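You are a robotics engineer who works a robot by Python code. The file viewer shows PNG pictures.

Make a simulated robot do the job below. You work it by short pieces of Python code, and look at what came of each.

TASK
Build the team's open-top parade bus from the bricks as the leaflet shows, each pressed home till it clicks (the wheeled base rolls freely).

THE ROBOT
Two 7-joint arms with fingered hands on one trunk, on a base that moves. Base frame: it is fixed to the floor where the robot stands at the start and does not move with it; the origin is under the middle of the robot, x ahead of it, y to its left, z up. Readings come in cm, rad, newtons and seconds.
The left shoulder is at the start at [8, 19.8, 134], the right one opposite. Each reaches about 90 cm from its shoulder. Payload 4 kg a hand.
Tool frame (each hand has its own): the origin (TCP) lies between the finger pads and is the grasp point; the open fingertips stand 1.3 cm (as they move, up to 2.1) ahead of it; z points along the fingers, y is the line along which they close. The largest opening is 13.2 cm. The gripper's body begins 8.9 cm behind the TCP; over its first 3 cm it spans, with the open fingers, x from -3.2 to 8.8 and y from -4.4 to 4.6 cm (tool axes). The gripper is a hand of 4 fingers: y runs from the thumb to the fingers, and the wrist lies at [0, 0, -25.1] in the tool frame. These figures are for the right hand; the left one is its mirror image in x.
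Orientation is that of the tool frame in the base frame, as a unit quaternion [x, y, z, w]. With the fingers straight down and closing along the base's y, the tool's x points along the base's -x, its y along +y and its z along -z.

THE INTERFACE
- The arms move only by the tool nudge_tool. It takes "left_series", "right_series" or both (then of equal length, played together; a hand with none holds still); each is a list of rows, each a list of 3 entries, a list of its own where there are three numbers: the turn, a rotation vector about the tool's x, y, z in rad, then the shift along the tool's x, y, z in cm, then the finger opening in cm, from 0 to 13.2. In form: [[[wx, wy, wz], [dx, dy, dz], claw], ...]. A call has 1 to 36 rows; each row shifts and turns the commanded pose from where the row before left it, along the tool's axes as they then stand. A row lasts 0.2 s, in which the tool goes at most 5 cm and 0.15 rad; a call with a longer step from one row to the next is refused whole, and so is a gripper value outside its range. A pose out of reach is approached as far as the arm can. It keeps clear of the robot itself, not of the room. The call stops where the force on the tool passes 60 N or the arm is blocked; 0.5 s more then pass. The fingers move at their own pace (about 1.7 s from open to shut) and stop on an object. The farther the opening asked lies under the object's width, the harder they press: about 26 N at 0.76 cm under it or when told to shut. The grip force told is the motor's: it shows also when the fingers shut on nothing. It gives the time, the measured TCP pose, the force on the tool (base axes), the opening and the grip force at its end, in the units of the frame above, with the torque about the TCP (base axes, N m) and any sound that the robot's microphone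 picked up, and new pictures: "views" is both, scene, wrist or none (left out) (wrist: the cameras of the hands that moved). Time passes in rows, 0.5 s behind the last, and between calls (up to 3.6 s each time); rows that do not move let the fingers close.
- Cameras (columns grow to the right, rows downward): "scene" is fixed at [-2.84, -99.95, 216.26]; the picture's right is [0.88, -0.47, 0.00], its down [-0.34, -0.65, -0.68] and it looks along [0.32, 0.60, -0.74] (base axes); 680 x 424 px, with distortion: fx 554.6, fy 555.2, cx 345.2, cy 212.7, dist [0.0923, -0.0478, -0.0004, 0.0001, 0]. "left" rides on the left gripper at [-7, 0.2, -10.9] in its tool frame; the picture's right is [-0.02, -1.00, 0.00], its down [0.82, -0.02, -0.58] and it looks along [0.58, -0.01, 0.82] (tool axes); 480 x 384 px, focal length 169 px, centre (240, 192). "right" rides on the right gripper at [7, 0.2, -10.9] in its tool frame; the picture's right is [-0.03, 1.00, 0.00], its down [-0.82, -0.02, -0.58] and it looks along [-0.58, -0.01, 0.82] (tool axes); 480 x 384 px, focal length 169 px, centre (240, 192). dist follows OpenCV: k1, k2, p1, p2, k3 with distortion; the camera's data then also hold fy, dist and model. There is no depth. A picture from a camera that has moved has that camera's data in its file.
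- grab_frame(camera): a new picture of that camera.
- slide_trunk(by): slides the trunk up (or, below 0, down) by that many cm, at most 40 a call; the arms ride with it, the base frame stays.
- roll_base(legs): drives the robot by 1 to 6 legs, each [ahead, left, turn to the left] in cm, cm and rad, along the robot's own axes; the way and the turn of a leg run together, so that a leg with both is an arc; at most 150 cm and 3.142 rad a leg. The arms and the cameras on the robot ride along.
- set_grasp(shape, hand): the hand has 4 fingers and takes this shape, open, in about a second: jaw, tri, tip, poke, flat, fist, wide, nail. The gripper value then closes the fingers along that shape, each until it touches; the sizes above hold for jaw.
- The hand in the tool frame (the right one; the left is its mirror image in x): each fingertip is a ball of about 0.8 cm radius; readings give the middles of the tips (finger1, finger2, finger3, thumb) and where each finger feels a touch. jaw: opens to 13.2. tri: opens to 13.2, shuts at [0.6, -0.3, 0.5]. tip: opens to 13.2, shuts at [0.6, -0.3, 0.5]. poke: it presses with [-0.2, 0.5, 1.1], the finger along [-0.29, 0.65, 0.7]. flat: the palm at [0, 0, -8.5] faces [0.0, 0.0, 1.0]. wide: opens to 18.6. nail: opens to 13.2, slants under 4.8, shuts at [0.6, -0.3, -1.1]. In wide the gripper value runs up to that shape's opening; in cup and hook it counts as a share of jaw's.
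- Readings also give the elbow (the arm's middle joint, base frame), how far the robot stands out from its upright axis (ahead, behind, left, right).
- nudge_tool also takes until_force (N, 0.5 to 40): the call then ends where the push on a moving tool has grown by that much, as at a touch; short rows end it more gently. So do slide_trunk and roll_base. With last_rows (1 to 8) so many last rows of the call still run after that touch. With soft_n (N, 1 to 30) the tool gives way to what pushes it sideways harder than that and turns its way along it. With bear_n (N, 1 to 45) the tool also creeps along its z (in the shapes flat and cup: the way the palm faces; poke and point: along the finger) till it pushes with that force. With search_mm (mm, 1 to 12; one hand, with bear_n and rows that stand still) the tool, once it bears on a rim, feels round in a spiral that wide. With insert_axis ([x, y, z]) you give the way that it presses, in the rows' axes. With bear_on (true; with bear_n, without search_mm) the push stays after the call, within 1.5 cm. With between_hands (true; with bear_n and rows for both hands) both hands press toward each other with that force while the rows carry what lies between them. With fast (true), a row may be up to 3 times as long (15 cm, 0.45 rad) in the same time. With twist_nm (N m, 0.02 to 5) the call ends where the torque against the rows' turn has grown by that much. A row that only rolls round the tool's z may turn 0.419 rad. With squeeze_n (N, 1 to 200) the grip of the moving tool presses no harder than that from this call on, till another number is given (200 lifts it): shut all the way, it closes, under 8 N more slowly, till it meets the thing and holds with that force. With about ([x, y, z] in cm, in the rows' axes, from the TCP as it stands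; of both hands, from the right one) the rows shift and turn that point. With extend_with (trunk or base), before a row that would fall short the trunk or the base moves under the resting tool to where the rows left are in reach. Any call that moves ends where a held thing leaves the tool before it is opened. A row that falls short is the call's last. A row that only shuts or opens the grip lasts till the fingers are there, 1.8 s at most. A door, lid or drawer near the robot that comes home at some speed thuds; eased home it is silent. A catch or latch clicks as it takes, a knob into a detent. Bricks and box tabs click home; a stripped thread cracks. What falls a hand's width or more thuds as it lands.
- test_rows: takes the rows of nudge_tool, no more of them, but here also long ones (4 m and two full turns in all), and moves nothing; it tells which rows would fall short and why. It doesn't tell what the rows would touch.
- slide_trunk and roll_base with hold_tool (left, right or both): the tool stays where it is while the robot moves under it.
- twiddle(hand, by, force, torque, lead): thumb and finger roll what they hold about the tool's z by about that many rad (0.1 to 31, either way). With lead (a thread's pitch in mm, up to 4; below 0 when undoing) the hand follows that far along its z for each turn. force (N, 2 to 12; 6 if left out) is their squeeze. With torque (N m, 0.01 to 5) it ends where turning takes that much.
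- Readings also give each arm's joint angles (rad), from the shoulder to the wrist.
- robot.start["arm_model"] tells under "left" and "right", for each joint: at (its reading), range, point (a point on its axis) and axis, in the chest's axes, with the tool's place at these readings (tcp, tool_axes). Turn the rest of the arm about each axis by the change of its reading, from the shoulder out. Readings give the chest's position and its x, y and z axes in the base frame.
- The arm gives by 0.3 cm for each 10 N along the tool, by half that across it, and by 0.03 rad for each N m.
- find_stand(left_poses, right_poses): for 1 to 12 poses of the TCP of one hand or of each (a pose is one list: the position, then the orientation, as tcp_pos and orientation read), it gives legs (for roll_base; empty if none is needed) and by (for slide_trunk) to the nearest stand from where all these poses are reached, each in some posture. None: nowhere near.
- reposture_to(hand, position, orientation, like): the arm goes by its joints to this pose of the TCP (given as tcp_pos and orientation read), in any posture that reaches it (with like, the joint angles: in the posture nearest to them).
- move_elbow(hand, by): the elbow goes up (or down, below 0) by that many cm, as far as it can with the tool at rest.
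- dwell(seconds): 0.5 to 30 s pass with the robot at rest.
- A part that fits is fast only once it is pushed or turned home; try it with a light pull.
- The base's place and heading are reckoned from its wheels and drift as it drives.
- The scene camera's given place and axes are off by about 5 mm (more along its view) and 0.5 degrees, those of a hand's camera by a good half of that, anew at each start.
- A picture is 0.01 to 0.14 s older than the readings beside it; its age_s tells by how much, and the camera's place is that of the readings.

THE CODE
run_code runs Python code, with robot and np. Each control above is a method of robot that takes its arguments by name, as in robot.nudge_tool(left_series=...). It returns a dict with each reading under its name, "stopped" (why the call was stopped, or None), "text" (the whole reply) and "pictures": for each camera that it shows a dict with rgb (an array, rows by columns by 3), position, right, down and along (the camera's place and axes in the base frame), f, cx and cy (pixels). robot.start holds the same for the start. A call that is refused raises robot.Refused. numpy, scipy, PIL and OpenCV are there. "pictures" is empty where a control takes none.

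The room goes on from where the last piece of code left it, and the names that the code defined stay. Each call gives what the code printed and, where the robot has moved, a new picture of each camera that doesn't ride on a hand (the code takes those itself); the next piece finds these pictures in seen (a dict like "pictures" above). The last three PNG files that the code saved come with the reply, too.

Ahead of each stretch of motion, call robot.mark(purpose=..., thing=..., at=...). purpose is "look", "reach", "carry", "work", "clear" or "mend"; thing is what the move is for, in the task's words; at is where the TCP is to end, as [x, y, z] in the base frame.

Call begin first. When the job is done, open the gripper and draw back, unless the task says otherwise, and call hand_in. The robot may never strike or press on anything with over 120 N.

Request:
begin()

```text
The code runs in /workdir/runs/start0.
t: 0.0
left_tcp_pos: [51.62, 36.8, 99.81]
left_orientation: [0.0, 1.0, 0.0, 0.0]
left_contact_force: [-0.6, 0.0, 1.5]
left_torque: [-0.02, -0.04, 0.03]
left_gripper_width: 13.18
left_grasp_force: 0.0
left_shape: jaw
left_fingertips: [[-1.85, 7.38, 0.5], [1.76, 7.39, 0.53], [1.75, -7.44, 0.51], [-1.79, -7.39, 0.47]]
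left_joint angles: [0.374, -0.019, 1.395, 0.562, 0.995, -2.513, 2.19]
left_elbow: [23.54, 25.91, 117.65]
right_tcp_pos: [43.62, -37.5, 99.83]
right_orientation: [0.001, 1.0, 0.0, 0.0]
right_contact_force: [-0.4, -0.7, 0.5]
right_torque: [-0.01, 0.02, -0.01]
right_gripper_width: 13.2
right_grasp_force: 0.0
right_shape: jaw
right_fingertips: [[1.83, 7.44, 0.58], [-1.81, 7.37, 0.54], [-1.81, -7.42, 0.49], [1.77, -7.41, 0.56]]
right_joint angles: [0.464, -0.353, 1.464, 0.942, 1.874, 2.831, -0.161]
right_elbow: [17.46, -24.85, 114.23]
trunk travel left (down, up): [-75.0, 9.0]
robot x, y, heading: [0.11, 0.04, -0.002]
stands out: [61.1, 27.5, 45.1, 45.7]
chest position: [0.19, -0.09, 134.08]
chest axes: [[1.0, 0.0, -0.0021], [0.0, 1.0, 0.0], [0.0021, 0.0, 1.0]]
at 0 s; pictures: scene
```

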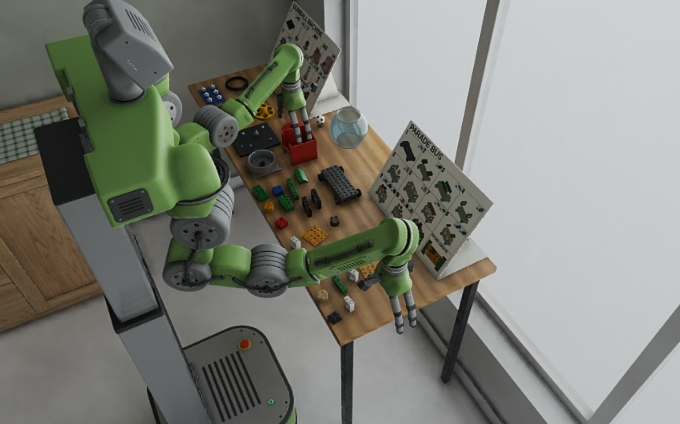

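```python
from PIL import Image
import cv2, os
print(robot.start.keys())
print(robot.start['arm_model'])
def save(name, rgb, s=1):
    im=Image.fromarray(rgb)
    if s!=1: im=im.resize((int(im.width*s),int(im.height*s)),Image.LANCZOS)
    im.save(name)
P={}
for c in ['scene','left','right']:
    r=robot.grab_frame(camera=c)
    P[c]=r['pictures'][c]
    print({k:v for k,v in P[c].items() if k!='rgb'})
save('s.png',P['scene']['rgb'],2.5)
save('l.png',P['left']['rgb'],2.5)
save('r.png',P['right']['rgb'],2.5)
```

```text
dict_keys(['stopped', 'text', 't', 'left_tcp_pos', 'left_orientation', 'left_contact_force', 'left_torque', 'left_gripper_width', 'left_grasp_force', 'left_shape', 'left_fingertips', 'left_joint angles', 'left_elbow', 'right_tcp_pos', 'right_orientation', 'right_contact_force', 'right_torque', 'right_gripper_width', 'right_grasp_force', 'right_shape', 'right_fingertips', 'right_joint angles', 'right_elbow', 'trunk travel left (down, up)', 'robot x, y, heading', 'stands out', 'chest position', 'chest axes', 'pictures', 'arm_model'])
{'left': {'at': [0.3742, -0.02007, 1.39522, 0.56182, 0.99449, -2.51327, 2.19091], 'range': [[-1.8675, 1.8675], [-1.15192, 2.16421], [-0.45379, 1.65806], [0.03491, 2.56563], [-2.86234, 2.86234], [-2.86234, 2.86234], [-3.00197, 3.00197]], 'point': [[7.7, 19.75, 10.04], [7.72, 19.75, 0.03], [7.44, 19.63, -16.76], [23.43, 25.9, -16.46], [33.11, 29.71, -16.31], [51.13, 36.79, -8.84], [51.16, 36.79, -15.84]], 'axis': [[-0.0021, 0.0, 1.0], [0.3655, -0.9308, 0.0007], [0.3655, -0.9308, 0.0007], [0.3655, -0.9308, 0.0007], [-0.8684, -0.3413, -0.3598], [-0.5052, -0.7049, 0.4979], [-0.0036, -0.0007, 1.0]], 'slides': [False, False, False, False, False, False, False], 'tcp': [51.22, 36.8, -33.98], 'tool_axes': [[-1.0, 0.0004, -0.0036], [0.0004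, 1.0, 0.0007], [0.0036, 0.0007, -1.0]]}, 'right': {'at': [0.46356, -0.35291, 1.46416, 0.94318, 1.87413, 2.83162, -0.16057], 'range': [[-1.8675, 1.8675], [-1.15192, 2.16421], [-0.45379, 1.65806], [0.03491, 2.56563], [-2.86234, 2.86234], [-2.86234, 2.86234], [-3.00197, 3.00197]], 'point': [[7.7, -19.76, 10.03], [7.72, -19.76, 0.03], [2.56, -17.16, -15.74], [17.46, -24.61, -19.93], [26.69, -29.22, -18.56], [43.1, -37.44, -8.88], [43.12, -37.44, -15.88]], 'axis': [[0.0021, 0.0, -1.0], [-0.4472, -0.8944, -0.001], [-0.4472, -0.8944, -0.001], [-0.4472, -0.8944, -0.001], [0.7909, -0.3959, 0.4666], [0.8565, -0.1384, -0.4973], [0.0033, 0.0, -1.0]], 'slides': [False, False, False, False, False, False, False], 'tcp': [43.18, -37.44, -34.02], 'tool_axes': [[-1.0, 0.0, -0.0033], [0.0, 1.0, 0.0], [0.0033, 0.0, -1.0]]}}
{'position': array([ -2.84, -99.95, 216.26]), 'right': array([ 0.8834, -0.4687,  0.    ]), 'down': array([-0.3446, -0.6495, -0.6778]), 'along': array([ 0.3177,  0.5988, -0.7352]), 'f': 554.6, 'cx': 345.2, 'cy': 212.7, 'fy': 555.2, 'dist': array([ 0.0923, -0.0478, -0.0004,  0.0001,  0.    ]), 'model': 'radial', 'age_s': 0.044}
{'position': array([ 58.68,  37.07, 110.74]), 'right': array([ 2.490e-02, -9.997e-01, -6.000e-04]), 'down': array([-0.8152, -0.0206,  0.5788]), 'along': array([-0.5786, -0.0139, -0.8155]), 'f': 168.8, 'cx': 240.0, 'cy': 192.0, 'age_s': 0.042}
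{'position': array([ 36.55, -37.22, 110.74]), 'right': array([2.400e-02, 9.997e-01, 5.000e-04]), 'down': array([ 0.8155, -0.0199,  0.5785]), 'along': array([ 0.5783, -0.0135, -0.8157]), 'f': 168.8, 'cx': 240.0, 'cy': 192.0, 'age_s': 0.02}
at 0 s; pictures: s.png, l.png, r.png
```

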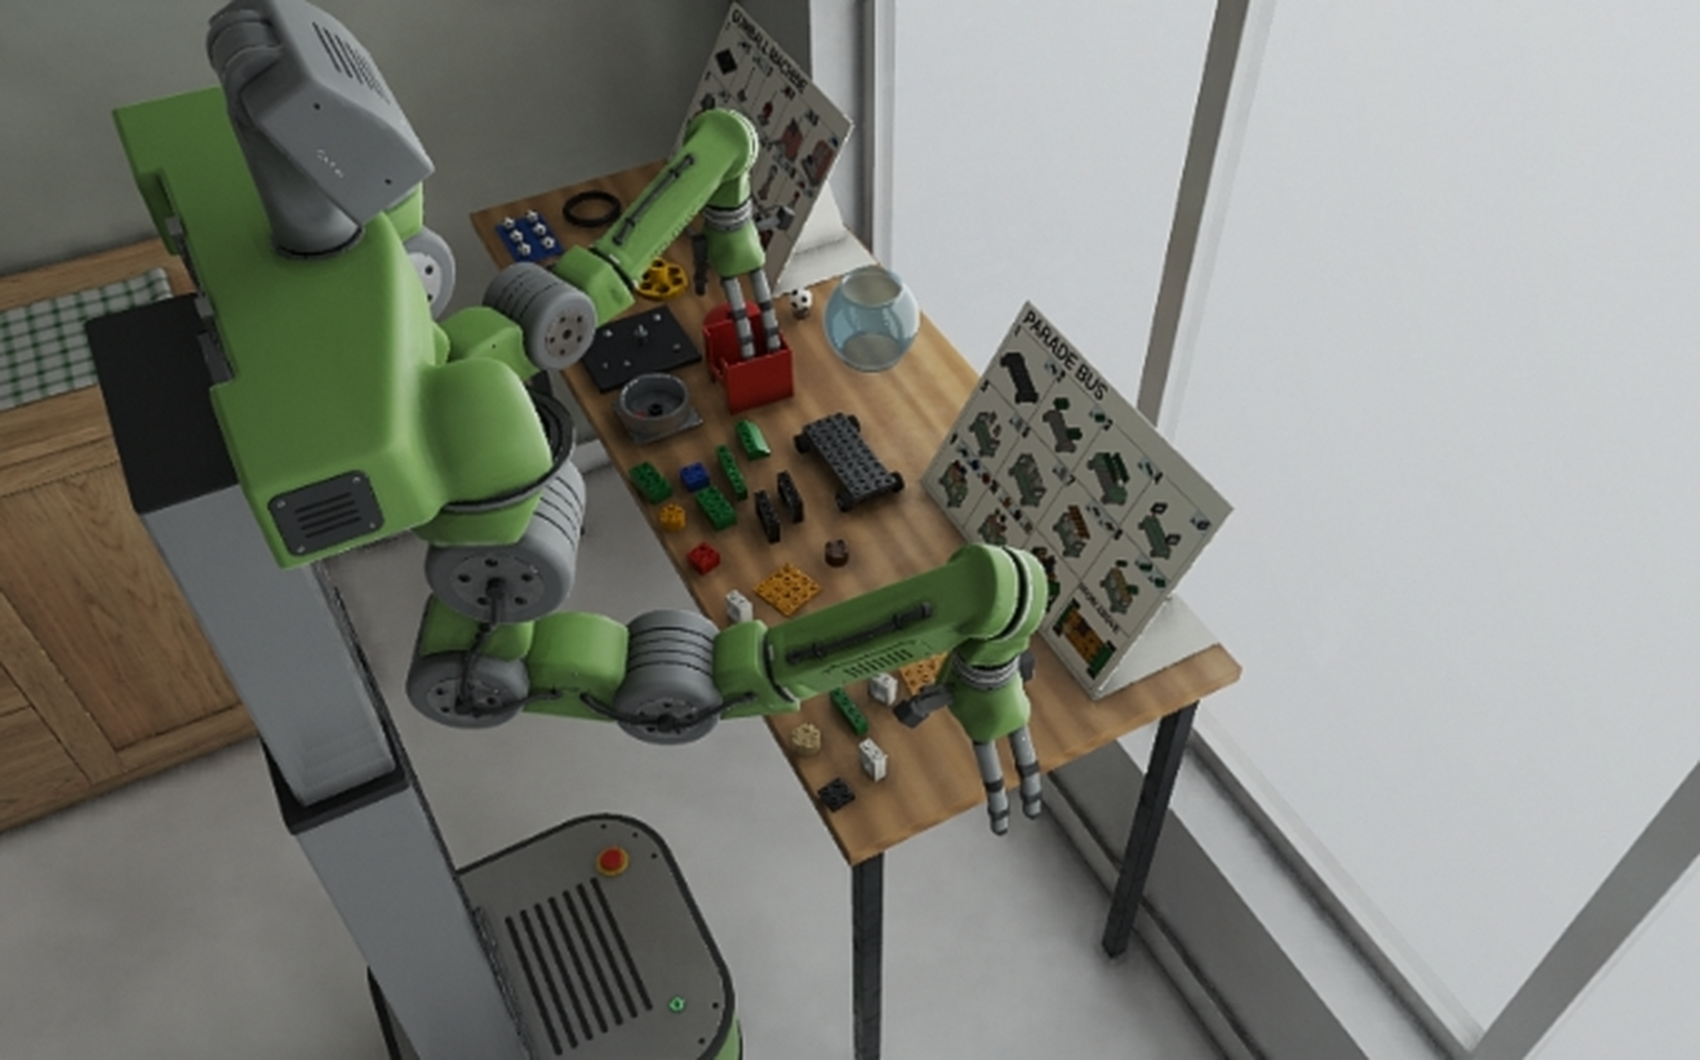

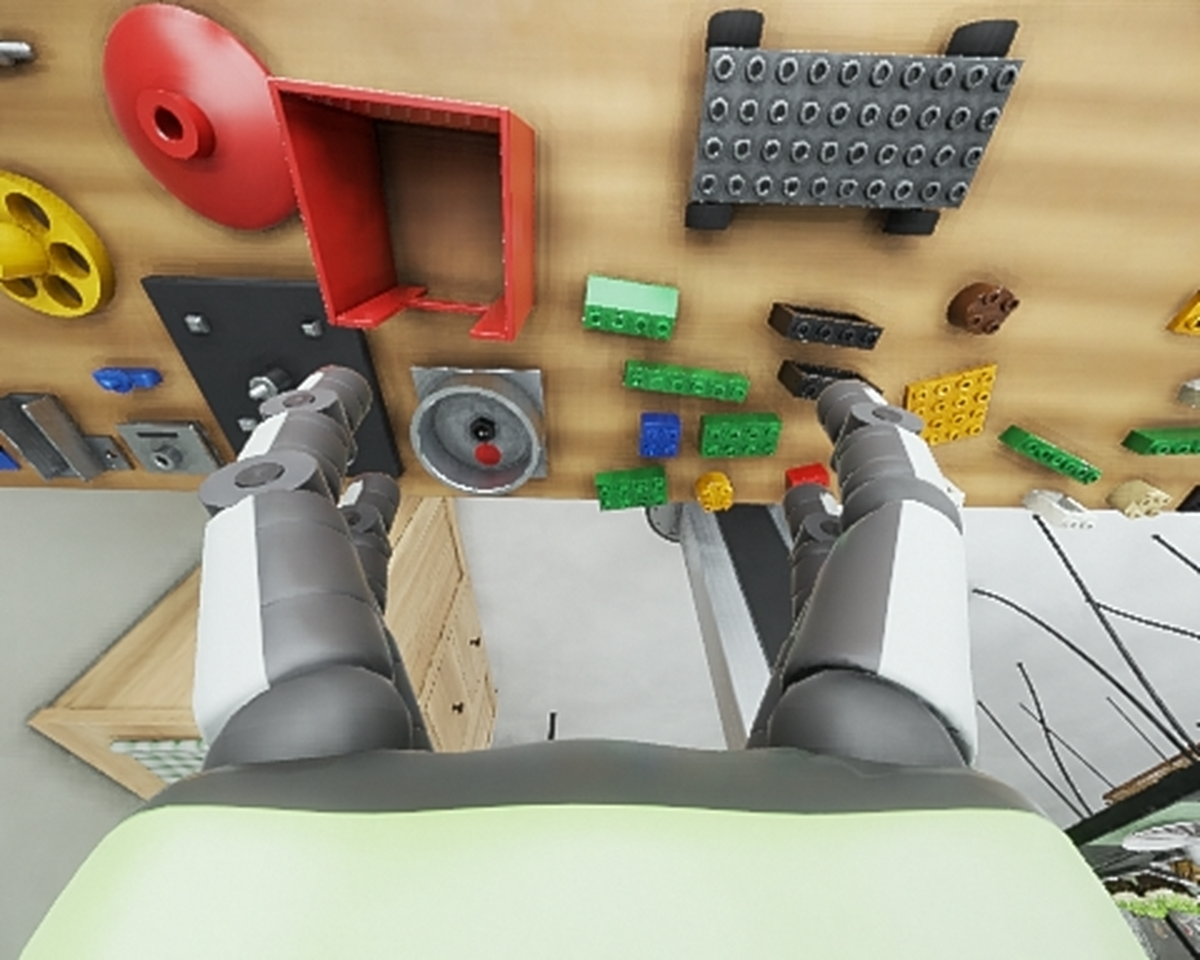

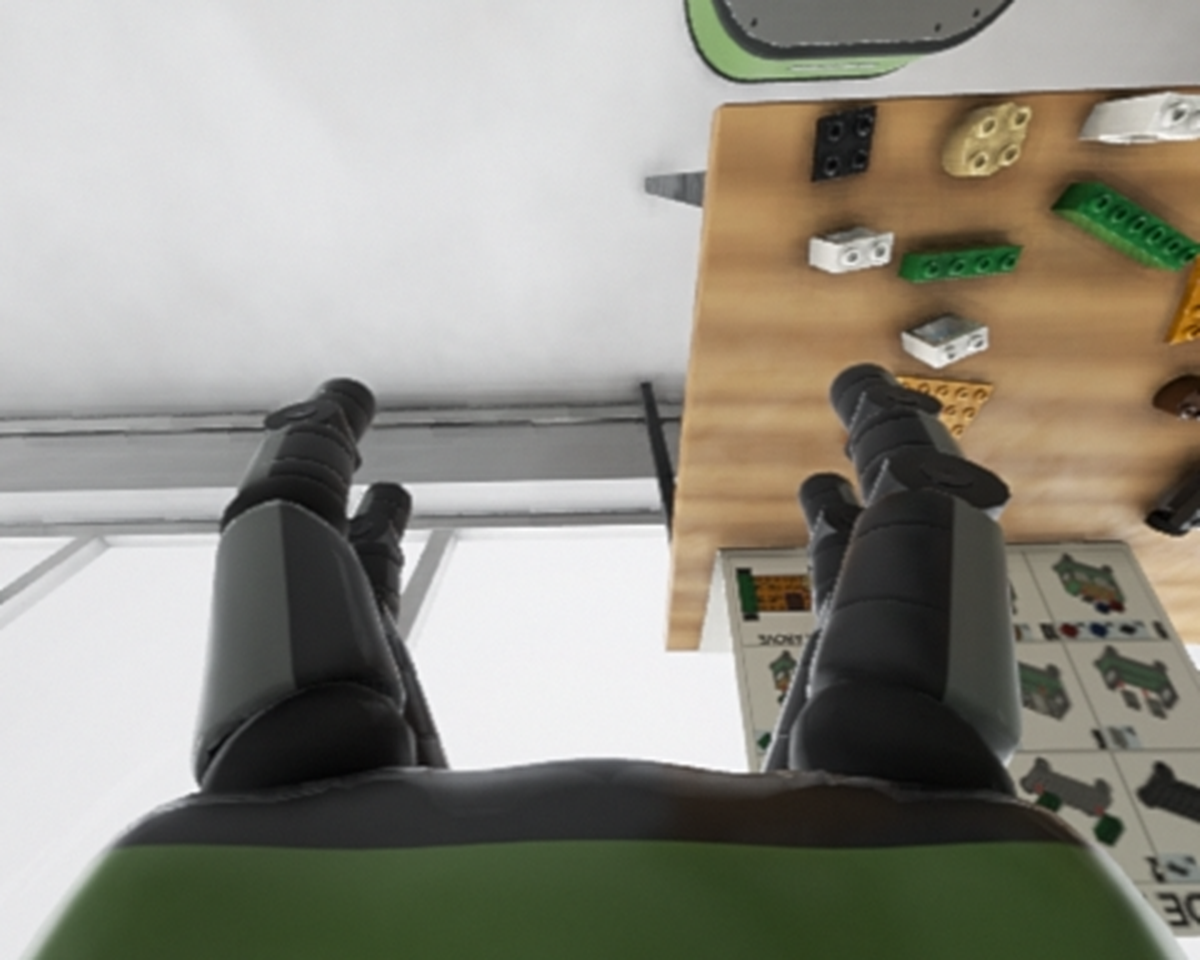

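```python
from scipy.spatial.transform import Rotation as Rot
def ray(p,u,v):
    if 'dist' in p:
        K=np.array([[p['f'],0,p['cx']],[0,p.get('fy',p['f']),p['cy']],[0,0,1]])
        x,y=cv2.undistortPoints(np.array([[[u,v]]],float),K,np.array(p['dist']))[0,0]
    else:
        x=(u-p['cx'])/p['f']; y=(v-p['cy'])/p['f']
    d=x*np.array(p['right'])+y*np.array(p['down'])+np.array(p['along'])
    return np.array(p['position'],float), d/np.linalg.norm(d)
def proj(p,X):
    X=np.atleast_2d(np.array(X,float))-p['position']
    x=X@p['right']; y=X@p['down']; z=X@p['along']
    x=x/z;y=y/z
    if 'dist' in p:
        k1,k2,p1,p2,k3=p['dist']; r2=x*x+y*y
        k=1+k1*r2+k2*r2*r2+k3*r2**3
        x,y=x*k+2*p1*x*y+p2*(r2+2*x*x), y*k+p1*(r2+2*y*y)+2*p2*x*y
    return np.stack([p['f']*x+p['cx'],p.get('fy',p['f'])*y+p['cy']],-1)
def onz(p,u,v,z):
    o,d=ray(p,u,v); return o+d*(z-o[2])/d[2]
def tri(obs):
    A=np.zeros((3,3));b=np.zeros(3)
    rs=[ray(*o) for o in obs]
    for o,d in rs:
        M=np.eye(3)-np.outer(d,d);A+=M;b+=M@o
    X=np.linalg.solve(A,b)
    return X,[round(float(np.linalg.norm(np.cross(X-o,d))),2) for o,d in rs]
def crop(p,x0,y0,x1,y1,s,name):
    im=Image.fromarray(p['rgb'] if isinstance(p,dict) else p).crop((x0,y0,x1,y1)); im=im.resize((int(im.width*s),int(im.height*s)),Image.BICUBIC); im.save(name)
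S=P['scene'];L=P['left'];R=P['right']
f=lambda a,b:(a/2.5-0.3,b/2.5-0.3)
print('table corner',tri([(S,*f(852,862)),(R,*f(718,106))]))
print('table corner far',tri([(S,*f(1240,668)),(R,*f(668,650))]))
print('leaflet br',tri([(S,*f(1095,693)),(R,*f(718,549))]))
print('leaflet bl',tri([(S,*f(922,483)),(R,*f(1128,542))]))
print('blue',tri([(S,*f(694,472)),(L,*f(660,436))]))
print('brown',tri([(S,*f(836,547)),(L,*f(993,308))]))
crop(S,360,110,505,290,8,'s.png')
crop(S,235,150,420,335,7,'s2.png')
```

```text
table corner (array([ 32.91604502, -29.89905881,  76.52517662]), [0.08, 0.08])
table corner far (array([ 87.03073257, -29.51743426,  78.3841338 ]), [0.07, 0.07])
leaflet br (array([ 68.54273315, -25.22626761,  78.9822819 ]), [0.53, 0.53])
leaflet bl (array([68.04750808, 16.28282784, 79.01590185]), [0.04, 0.04])
blue (array([40.95048606, 31.96323946, 79.7684459 ]), [0.51, 0.51])
brown (array([51.8812561 , 10.15965475, 80.22762181]), [0.41, 0.41])
at 0 s; pictures: s.png, s2.png
```

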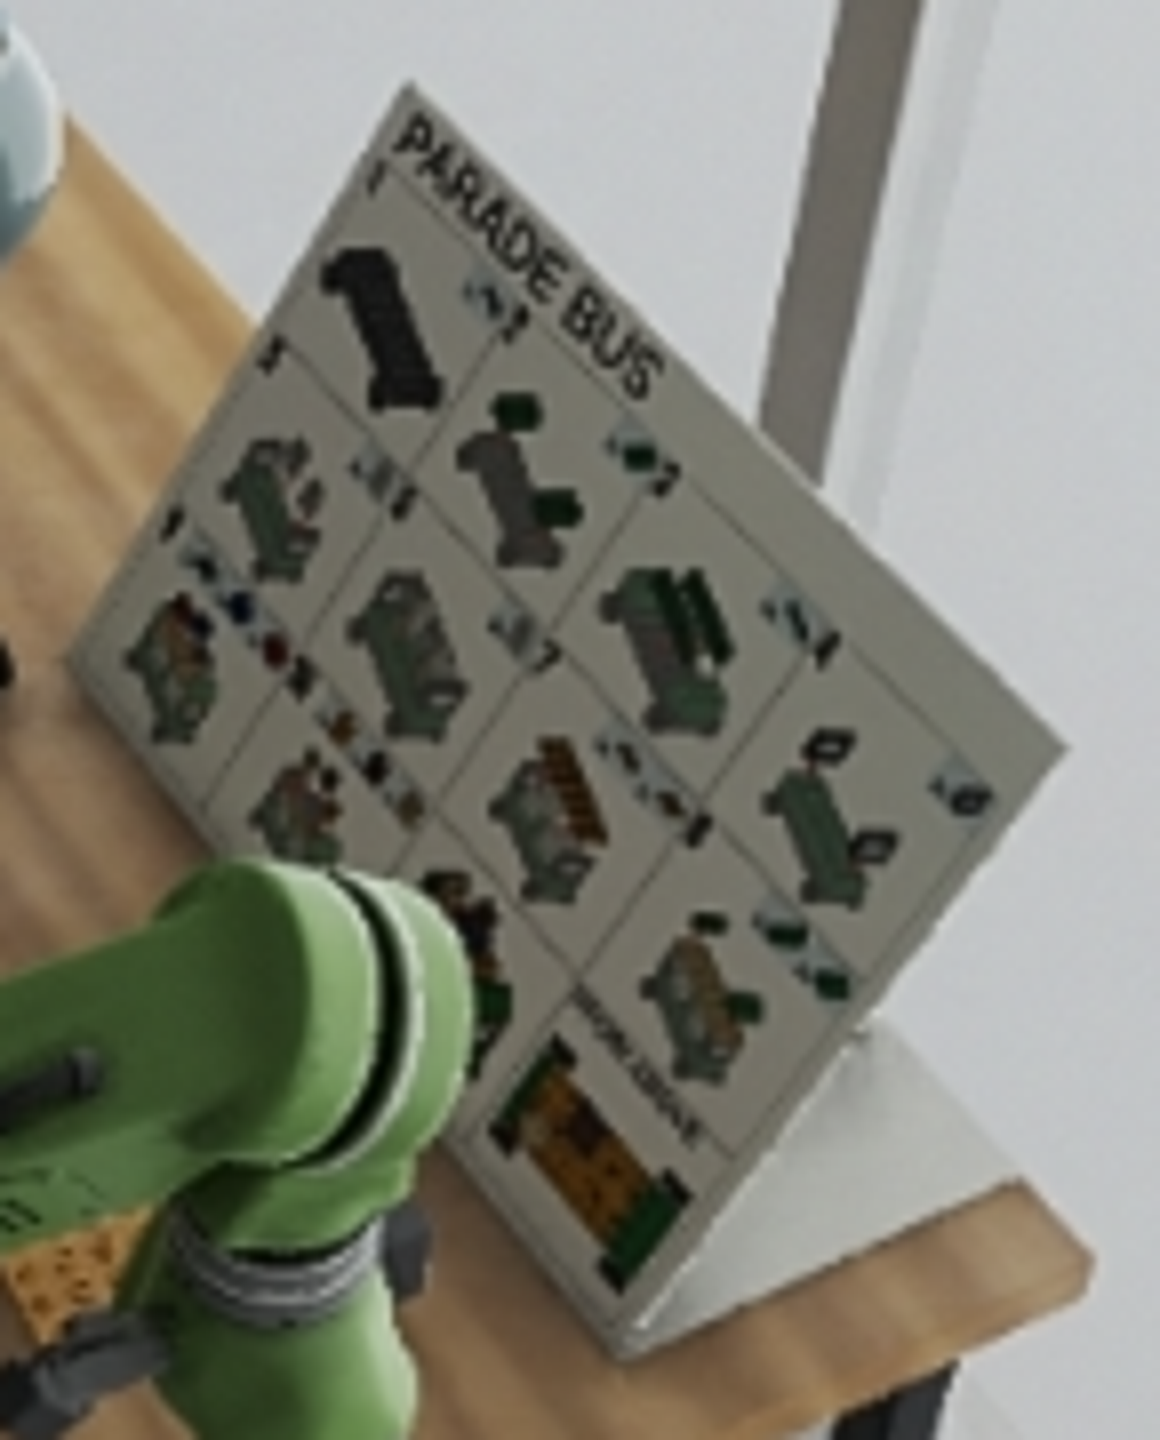

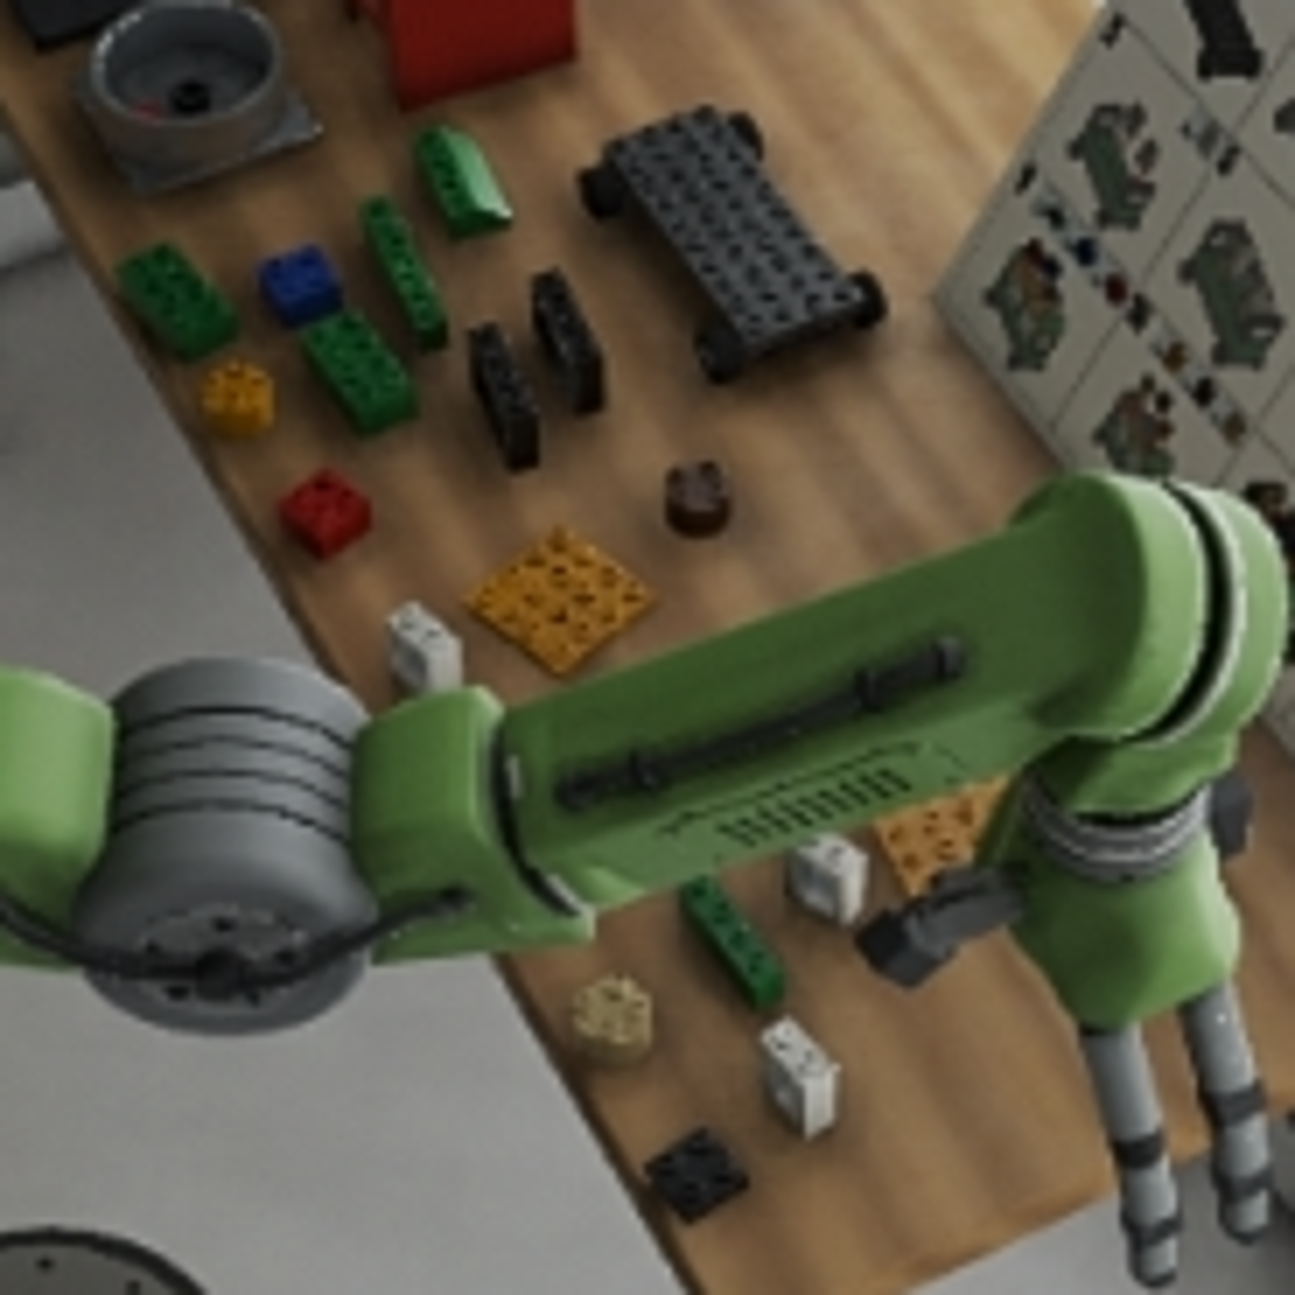

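```python
def ony(p,u,v,y):
    o,d=ray(p,u,v); return o+d*(y-o[1])/d[1]
g=lambda a,b:(360+a/8-0.5,110+b/8-0.5)
for n,uv in dict(bl=(66,662),br=(622,1358)).items(): print(n,onz(S,*g(*uv),78.3))
print(ony(S,*g(408,82),16.5),ony(S,*g(1068,748),-25))
def plane_view(p,O,ex,ey,w,h,ppc,interp=cv2.INTER_CUBIC):
    # O top-left; ex right; ey down
    xs=(np.arange(int(w*ppc))+.5)/ppc; ys=(np.arange(int(h*ppc))+.5)/ppc
    X=np.array(O,float)+xs[None,:,None]*np.array(ex,float)+ys[:,None,None]*np.array(ey,float)
    uv=proj(p,X.reshape(-1,3)).reshape(len(ys),len(xs),2).astype(np.float32)
    bad=((X-p['position'])@p['along'])<0.5
    uv[bad]=-10
    return cv2.remap(p['rgb'],uv[...,0],uv[...,1],interp)
def top(p,x0,x1,y0,y1,z,ppc,grid=5):
    # up = +x, left = +y
    im=plane_view(p,[x1,y1,z],[0,-1,0],[-1,0,0],y1-y0,x1-x0,ppc).copy()
    if grid:
        for x in np.arange(np.ceil(x0/grid)*grid,x1,grid):
            v=int((x1-x)*ppc); cv2.line(im,(0,v),(12,v),(0,255,255),1); cv2.putText(im,'%g'%x,(14,v+4),0,0.45,(0,255,255),1)
            for y in np.arange(np.ceil(y0/grid)*grid,y1,grid):
                cv2.circle(im,(int((y1-y)*ppc),v),1,(0,255,255),-1)
        for y in np.arange(np.ceil(y0/grid)*grid,y1,grid):
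            u=int((y1-y)*ppc); cv2.line(im,(u,0),(u,12),(0,255,255),1); cv2.putText(im,'%g'%y,(u-8,26),0,0.45,(0,255,255),1)
    return im
save('a.png',top(L,30,72,-15,50,80,22))
save('b.png',top(S,30,72,-32,45,80,20))
save('c.png',top(R,30,72,-32,20,80,22))
```

```text
bl [68.31055761 17.3077405  78.3       ]
br [ 68.59789281 -24.94569305  78.3       ]
[ 82.65216294  16.5        105.15921464] [ 83.16441853 -25.         104.67671499]
at 0 s; pictures: a.png, b.png, c.png
```

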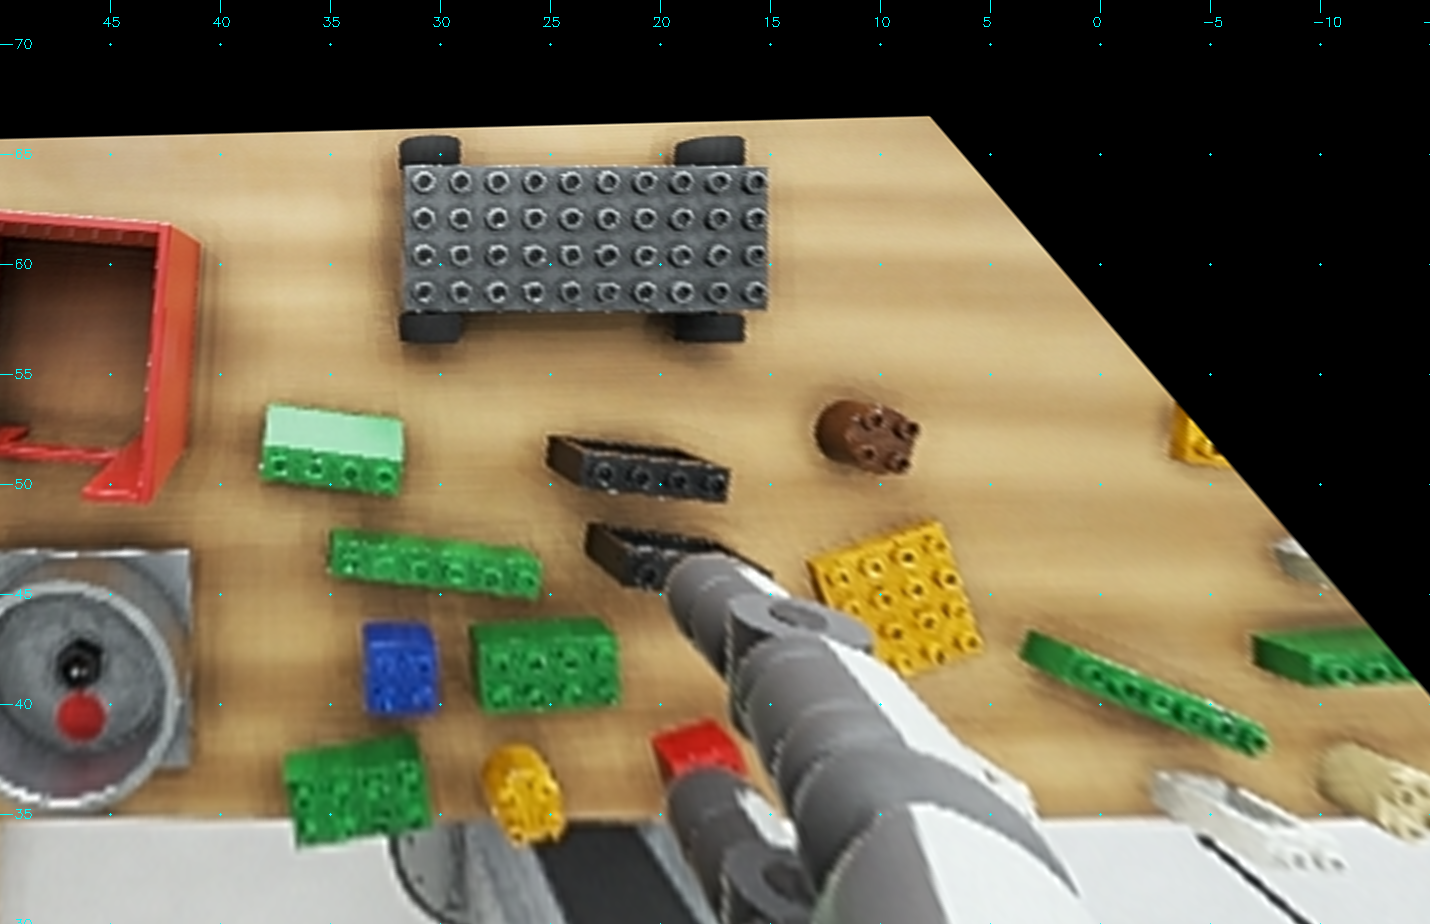

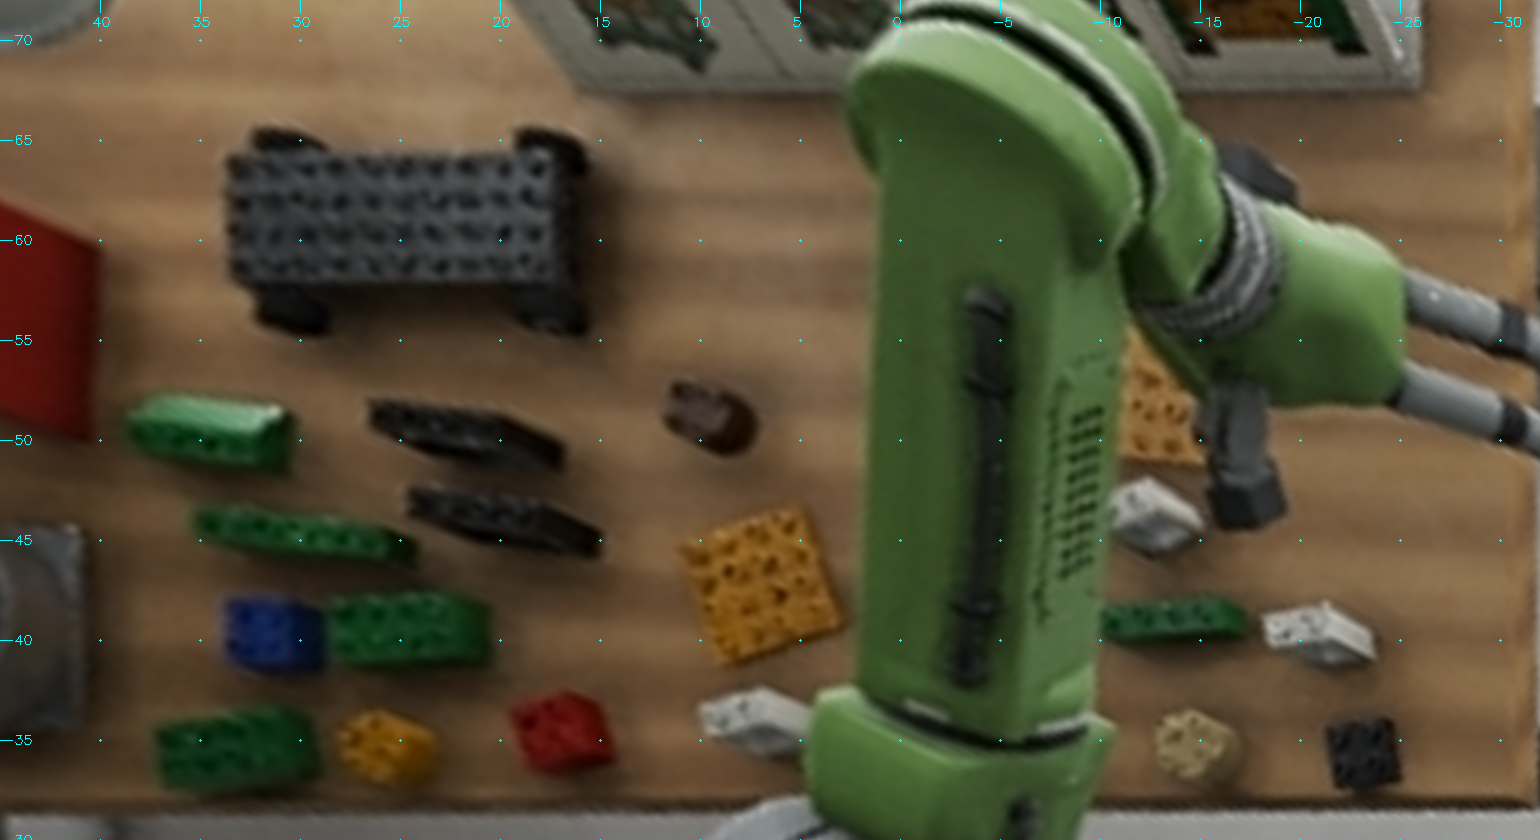

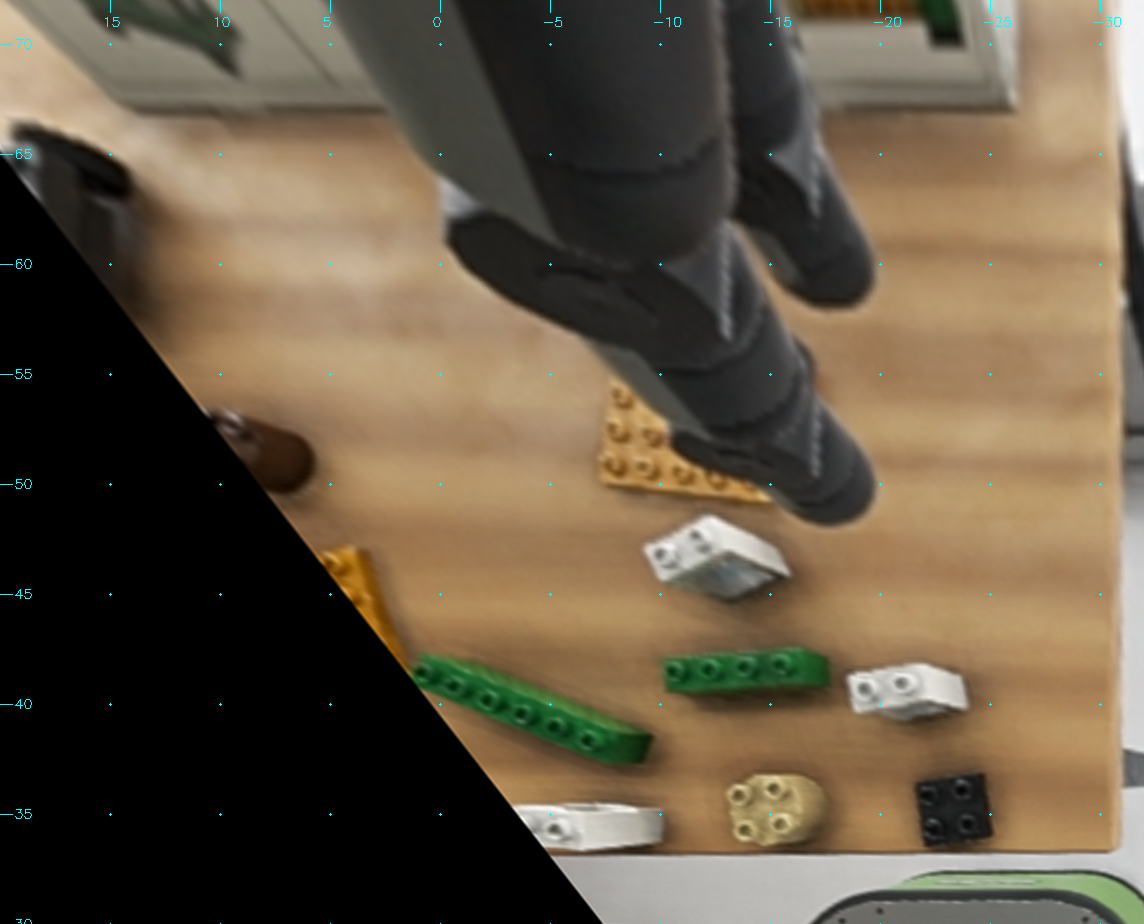

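```python
from scipy.spatial.transform import Slerp
ST=dict(robot.start)
LOG=[]
def upd(r):
    global ST
    for k,v in r.items():
        if k not in('pictures',): ST[k]=v
    LOG.append(r)
    return r
def pose(h): return np.array(ST[h+'_tcp_pos'],float), Rot.from_quat(ST[h+'_orientation'])
DOWN=Rot.from_quat([0,1,0,0])
def ori(yaw=0,pitch=0,roll=0):
    # yaw about base z (deg); pitch: fingers swing toward tool -x (base +x at yaw 0)
    return Rot.from_euler('z',yaw,degrees=True)*Rot.from_euler('y',-pitch,degrees=True)*Rot.from_euler('x',roll,degrees=True)*DOWN
def path_poses(p0,R0,g0,wps,vmax=4.0,wmax=0.13,blend=3.0,n=None,ease=True):
    # wps: list of (pos,Rot or None,grip or None); dense path with rounded corners, eased timing
    ps=[np.array(p0,float)];Rs=[R0];gs=[g0]
    for w in wps:
        ps.append(np.array(w[0],float)); Rs.append(w[1] if len(w)>1 and w[1] is not None else Rs[-1]); gs.append(w[2] if len(w)>2 and w[2] is not None else gs[-1])
    cost=[max(np.linalg.norm(ps[i+1]-ps[i])/vmax,(Rs[i].inv()*Rs[i+1]).magnitude()/wmax,1e-3) for i in range(len(ps)-1)]
    T=np.r_[0,np.cumsum(cost)]
    sl=Slerp(T,Rot.concatenate(Rs))
    def lin(t): return np.array([np.interp(t,T,[p[k] for p in ps]) for k in range(3)])
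    def pos(t):
        for i in range(1,len(ps)-1):
            l0=np.linalg.norm(ps[i]-ps[i-1]);l1=np.linalg.norm(ps[i+1]-ps[i])
            if l0<1e-6 or l1<1e-6: continue
            a=min(blend/l0,0.45)*cost[i-1]; b=min(blend/l1,0.45)*cost[i]
            if T[i]-a<t<T[i]+b:
                s=(t-T[i]+a)/(a+b); A=lin(T[i]-a);B=lin(T[i]+b)
                # keep the speed continuous
                s=(t-T[i]+a)/a*0.5 if t<T[i] else 0.5+(t-T[i])/b*0.5
                return (1-s)**2*A+2*s*(1-s)*ps[i]+s*s*B
        return lin(t)
    N=n or int(np.ceil(T[-1]+ (2 if ease else 0)))
    N=max(N,1)
    w=np.ones(N)
    if ease and N>=4:
        w[0]=w[-1]=0.35; w[1]=w[-2]=0.75
    ts=np.clip(np.cumsum(w)/w.sum()*T[-1],0,T[-1])
    return [(pos(t),sl(t),float(np.interp(t,T,gs))) for t in ts]
def to_rows(p0,R0,poses):
    rows=[];p=np.array(p0,float);Rr=R0
    for q,Q,g in poses:
        rows.append([[float(x) for x in (Rr.inv()*Q).as_rotvec()],[float(x) for x in Rr.inv().apply(q-p)],float(np.clip(g,0,13.2))])
        p=q;Rr=Q
    return rows
GRIP={'left':13.2,'right':13.2}
def rows_for(h,wps,**k):
    p0,R0=pose(h)
    for vm in [1,0.9,0.8,0.7,0.6]:
        kk=dict(k); kk['vmax']=k.get('vmax',4.0)*vm; kk['wmax']=k.get('wmax',0.13)*(vm if vm==1 else 1)
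        rows=to_rows(p0,R0,path_poses(p0,R0,GRIP[h],wps,**kk))
        if max(np.linalg.norm(r[1]) for r in rows)<4.95: break
    return rows
def show(r,h=None):
    for hh in ([h] if h else ['left','right']):
        print(hh,'pos',r[hh+'_tcp_pos'],'q',r[hh+'_orientation'],'F',r[hh+'_contact_force'],'T',r[hh+'_torque'],'w',r[hh+'_gripper_width'],'gf',r[hh+'_grasp_force'])
    extra={k:v for k,v in r.items() if k not in robot.start and k!='pictures'}
    print(' t',r['t'],'stopped',r['stopped'],extra)
def go(h,wps,views='wrist',kw={},quiet=False,**k):
    rows=rows_for(h,wps,**k)
    r=None
    chunks=[rows] if len(rows)<=36 else [rows[:len(rows)//2],rows[len(rows)//2:]]
    for i,c in enumerate(chunks):
        a={h+'_series':c}
        if views and i==len(chunks)-1: a['views']=views
        r=upd(robot.nudge_tool(**a,**kw)); GRIP[h]=c[-1][2]
        if r['stopped']: break
    if not quiet: show(r,h)
    return r
def test(h,wps,**k):
    rows=rows_for(h,wps,**k); print(len(rows)); r=robot.test_rows(**{h+'_series':rows[:36]}); print(r['text'])
# leaflet frame
LB=np.array([68.4,-4,78.3]); LU=np.array([14.5,0,26.6]);LU/=np.linalg.norm(LU); LN=np.array([-LU[2],0,LU[0]])
def leaf_tcp(s,y,d): 
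    p=LB+LU*s+LN*d; p[1]=y; return p
Rl=ori(0,55)
print(Rl.as_matrix().round(2))
for s in [18,9,5]: print(leaf_tcp(s,-4,4))
test('left',[([50,-2,99],ori(0,30)),(leaf_tcp(18,-4,4),Rl),(leaf_tcp(5,-4,4),Rl)])
```

```text
[[-0.57  0.    0.82]
 [ 0.    1.    0.  ]
 [-0.82  0.   -0.57]]
[73.50308846 -4.         96.01887378]
[69.19550085 -4.         88.11667858]
[67.28101747 -4.         84.60459183]
21
every row is in reach
left fingertips at the last pose, as now bent (base frame): [[68.6, 3.4, 85.9], [66.5, 3.4, 82.9], [66.5, -11.4, 82.9], [68.6, -11.4, 85.8]]
at 0 s; pictures: scene
```

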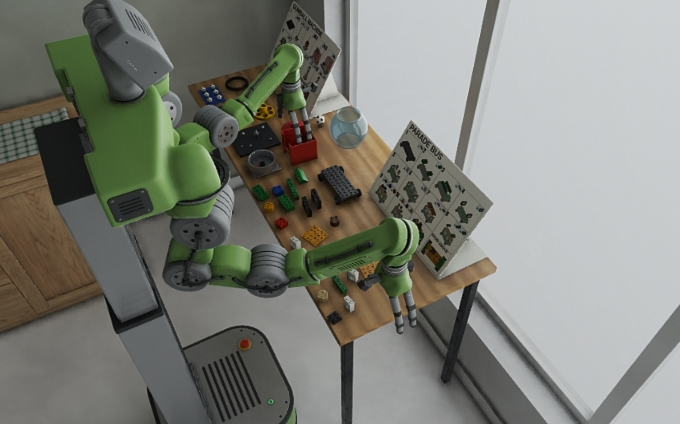

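```python
robot.mark(purpose='look',thing='leaflet',at=[73.5,-4,96])
r=go('left',[([48,-3,99],ori(0,25))])
P['L1']=r['pictures']['left']
save('l.png',P['L1']['rgb'],3)
save('a.png',top(P['L1'],30,72,-32,42,79,21))
```

```text
left pos [47.78, -2.92, 98.97] q [0.001, 0.976, 0.001, 0.216] F [0.2, 0.4, 0.3] T [0.01, -0.01, -0.03] w 13.18 gf 0.0
 t 3.5 stopped None {"left joints allow a turn about the tool's z of": [5.934, -0.175]}
at 4 s; pictures: scene, l.png, a.png
```

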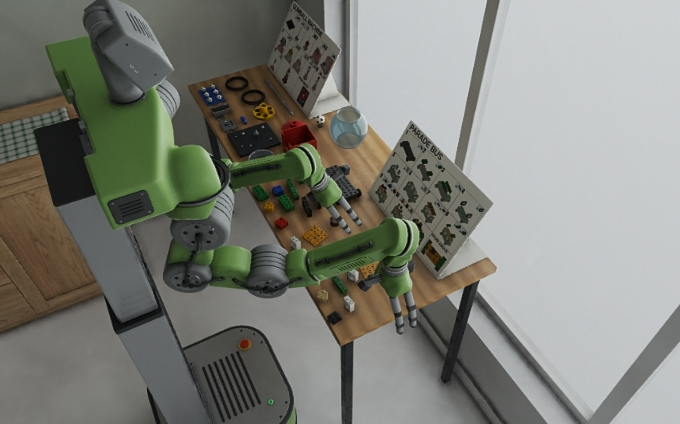

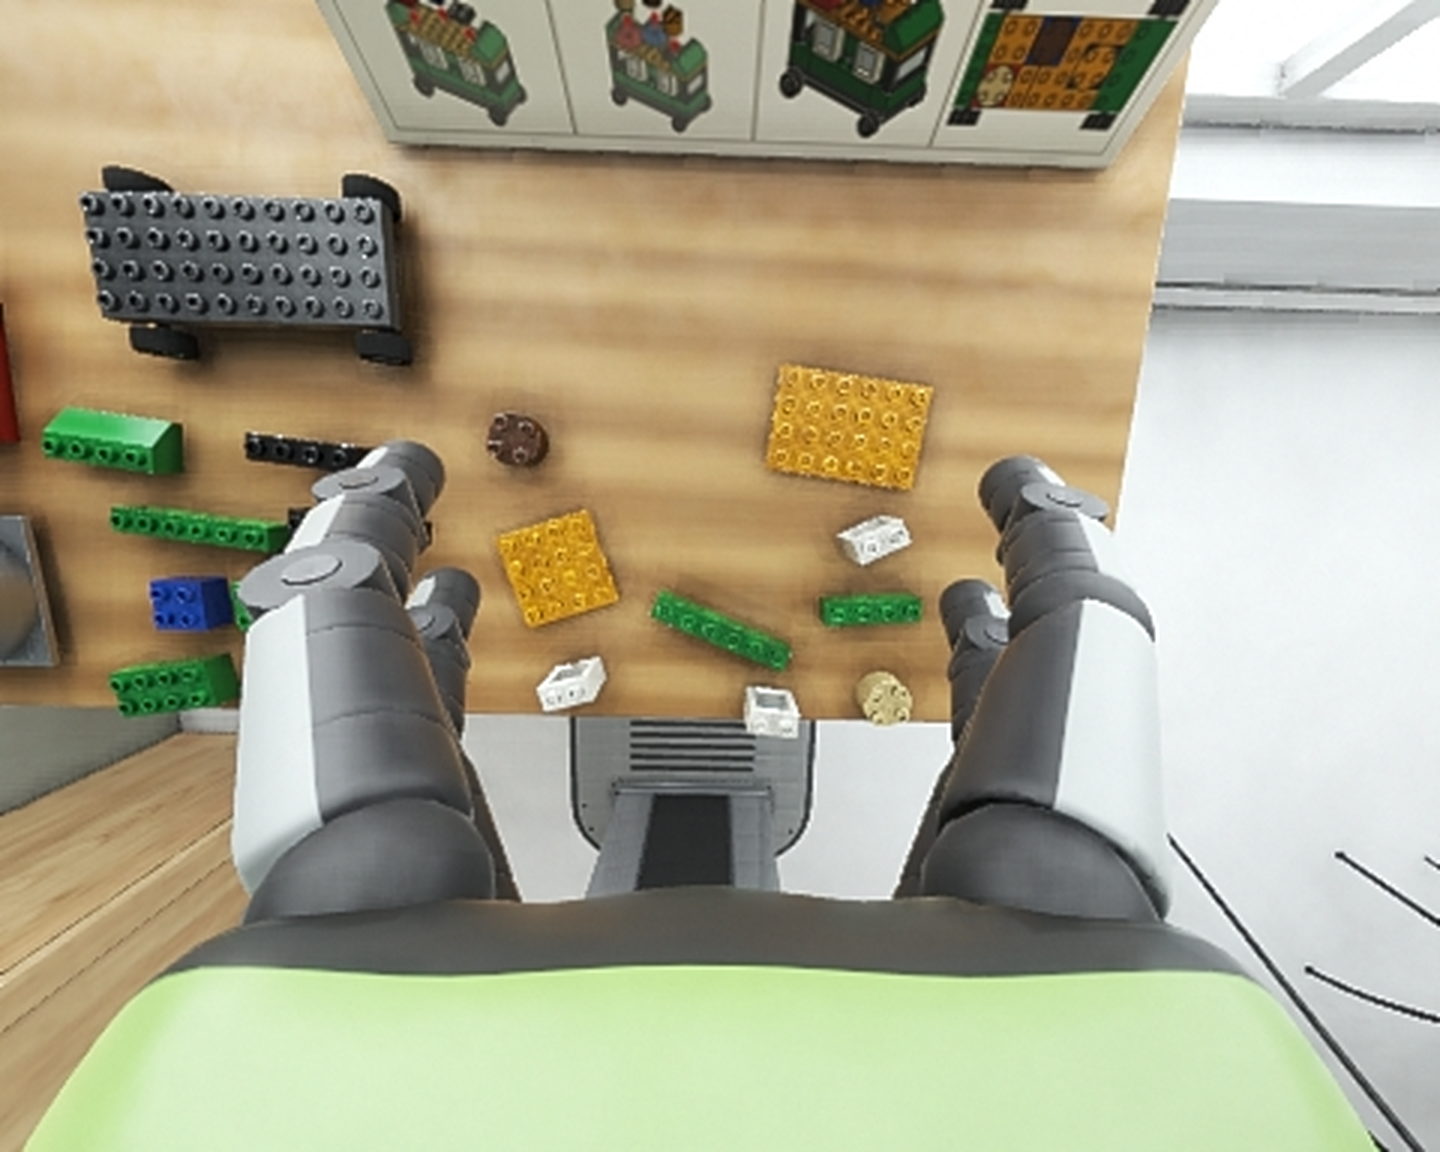

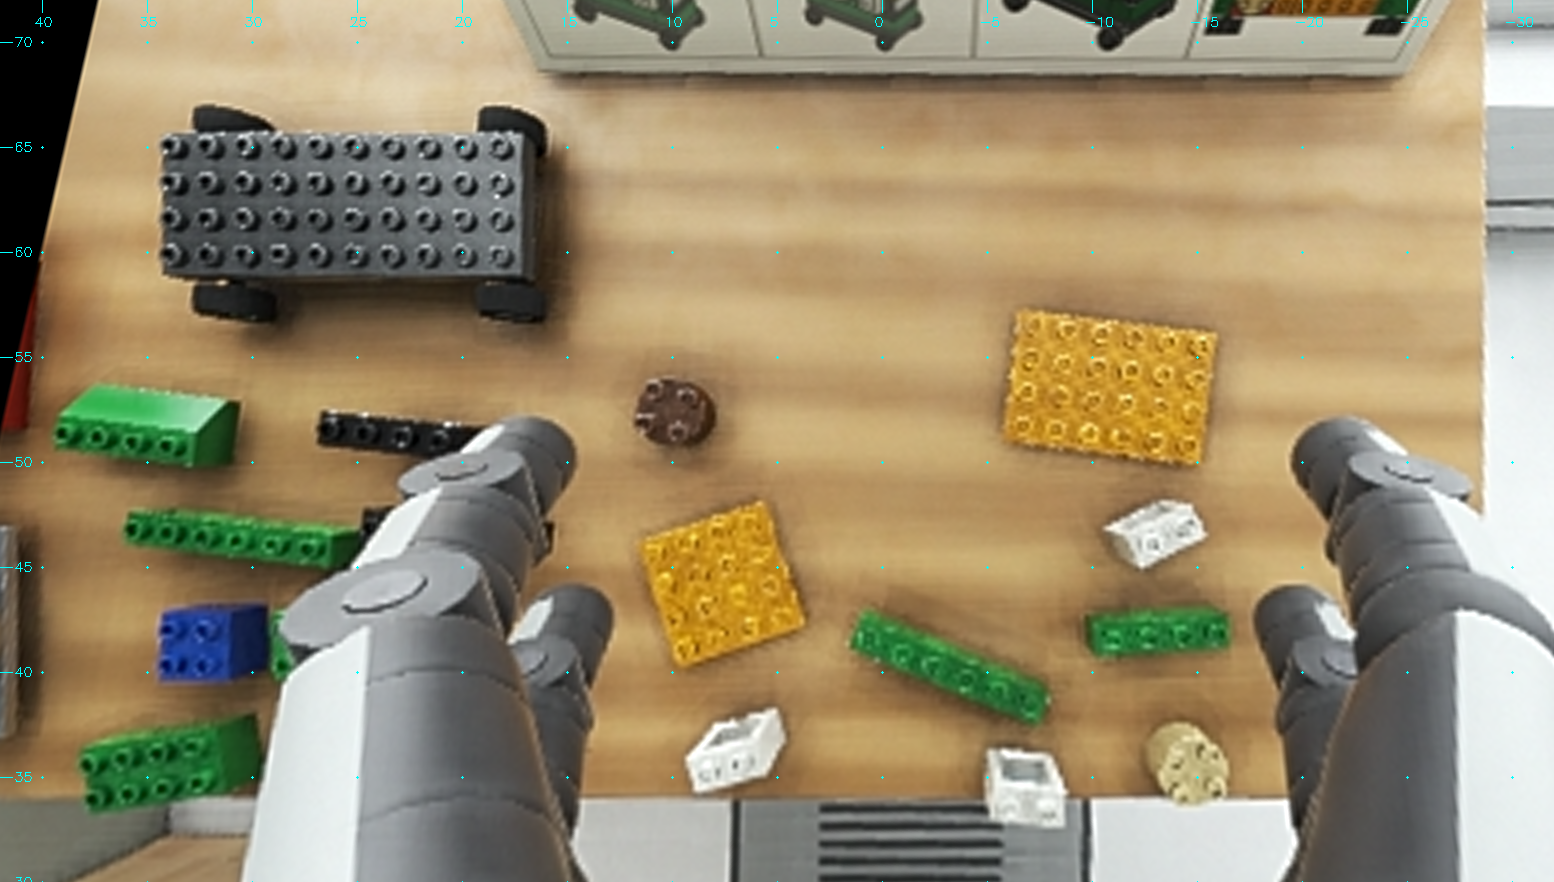

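```python
r=go('left',[(leaf_tcp(18.5,-4,4),Rl)])
P['T1']=r['pictures']['left']
save('l.png',P['T1']['rgb'],3)
def leaf_view(p,y1,y0,s1,s0,ppc,interp=cv2.INTER_LANCZOS4):
    O=leaf_tcp(s1,y1,0)
    return plane_view(p,O,[0,-1,0],-LU,y1-y0,s1-s0,ppc,interp)
save('a.png',leaf_view(P['T1'],18,-26,31,8,40))
```

```text
left pos [73.82, -4.01, 96.55] q [-0.001, 0.888, -0.001, 0.46] F [0.1, 0.2, 0.0] T [-0.01, 0.04, -0.01] w 13.18 gf 0.1
 t 5.8 stopped None {"left joints allow a turn about the tool's z of": [5.585, -0.524]}
at 6 s; pictures: scene, l.png, a.png
```

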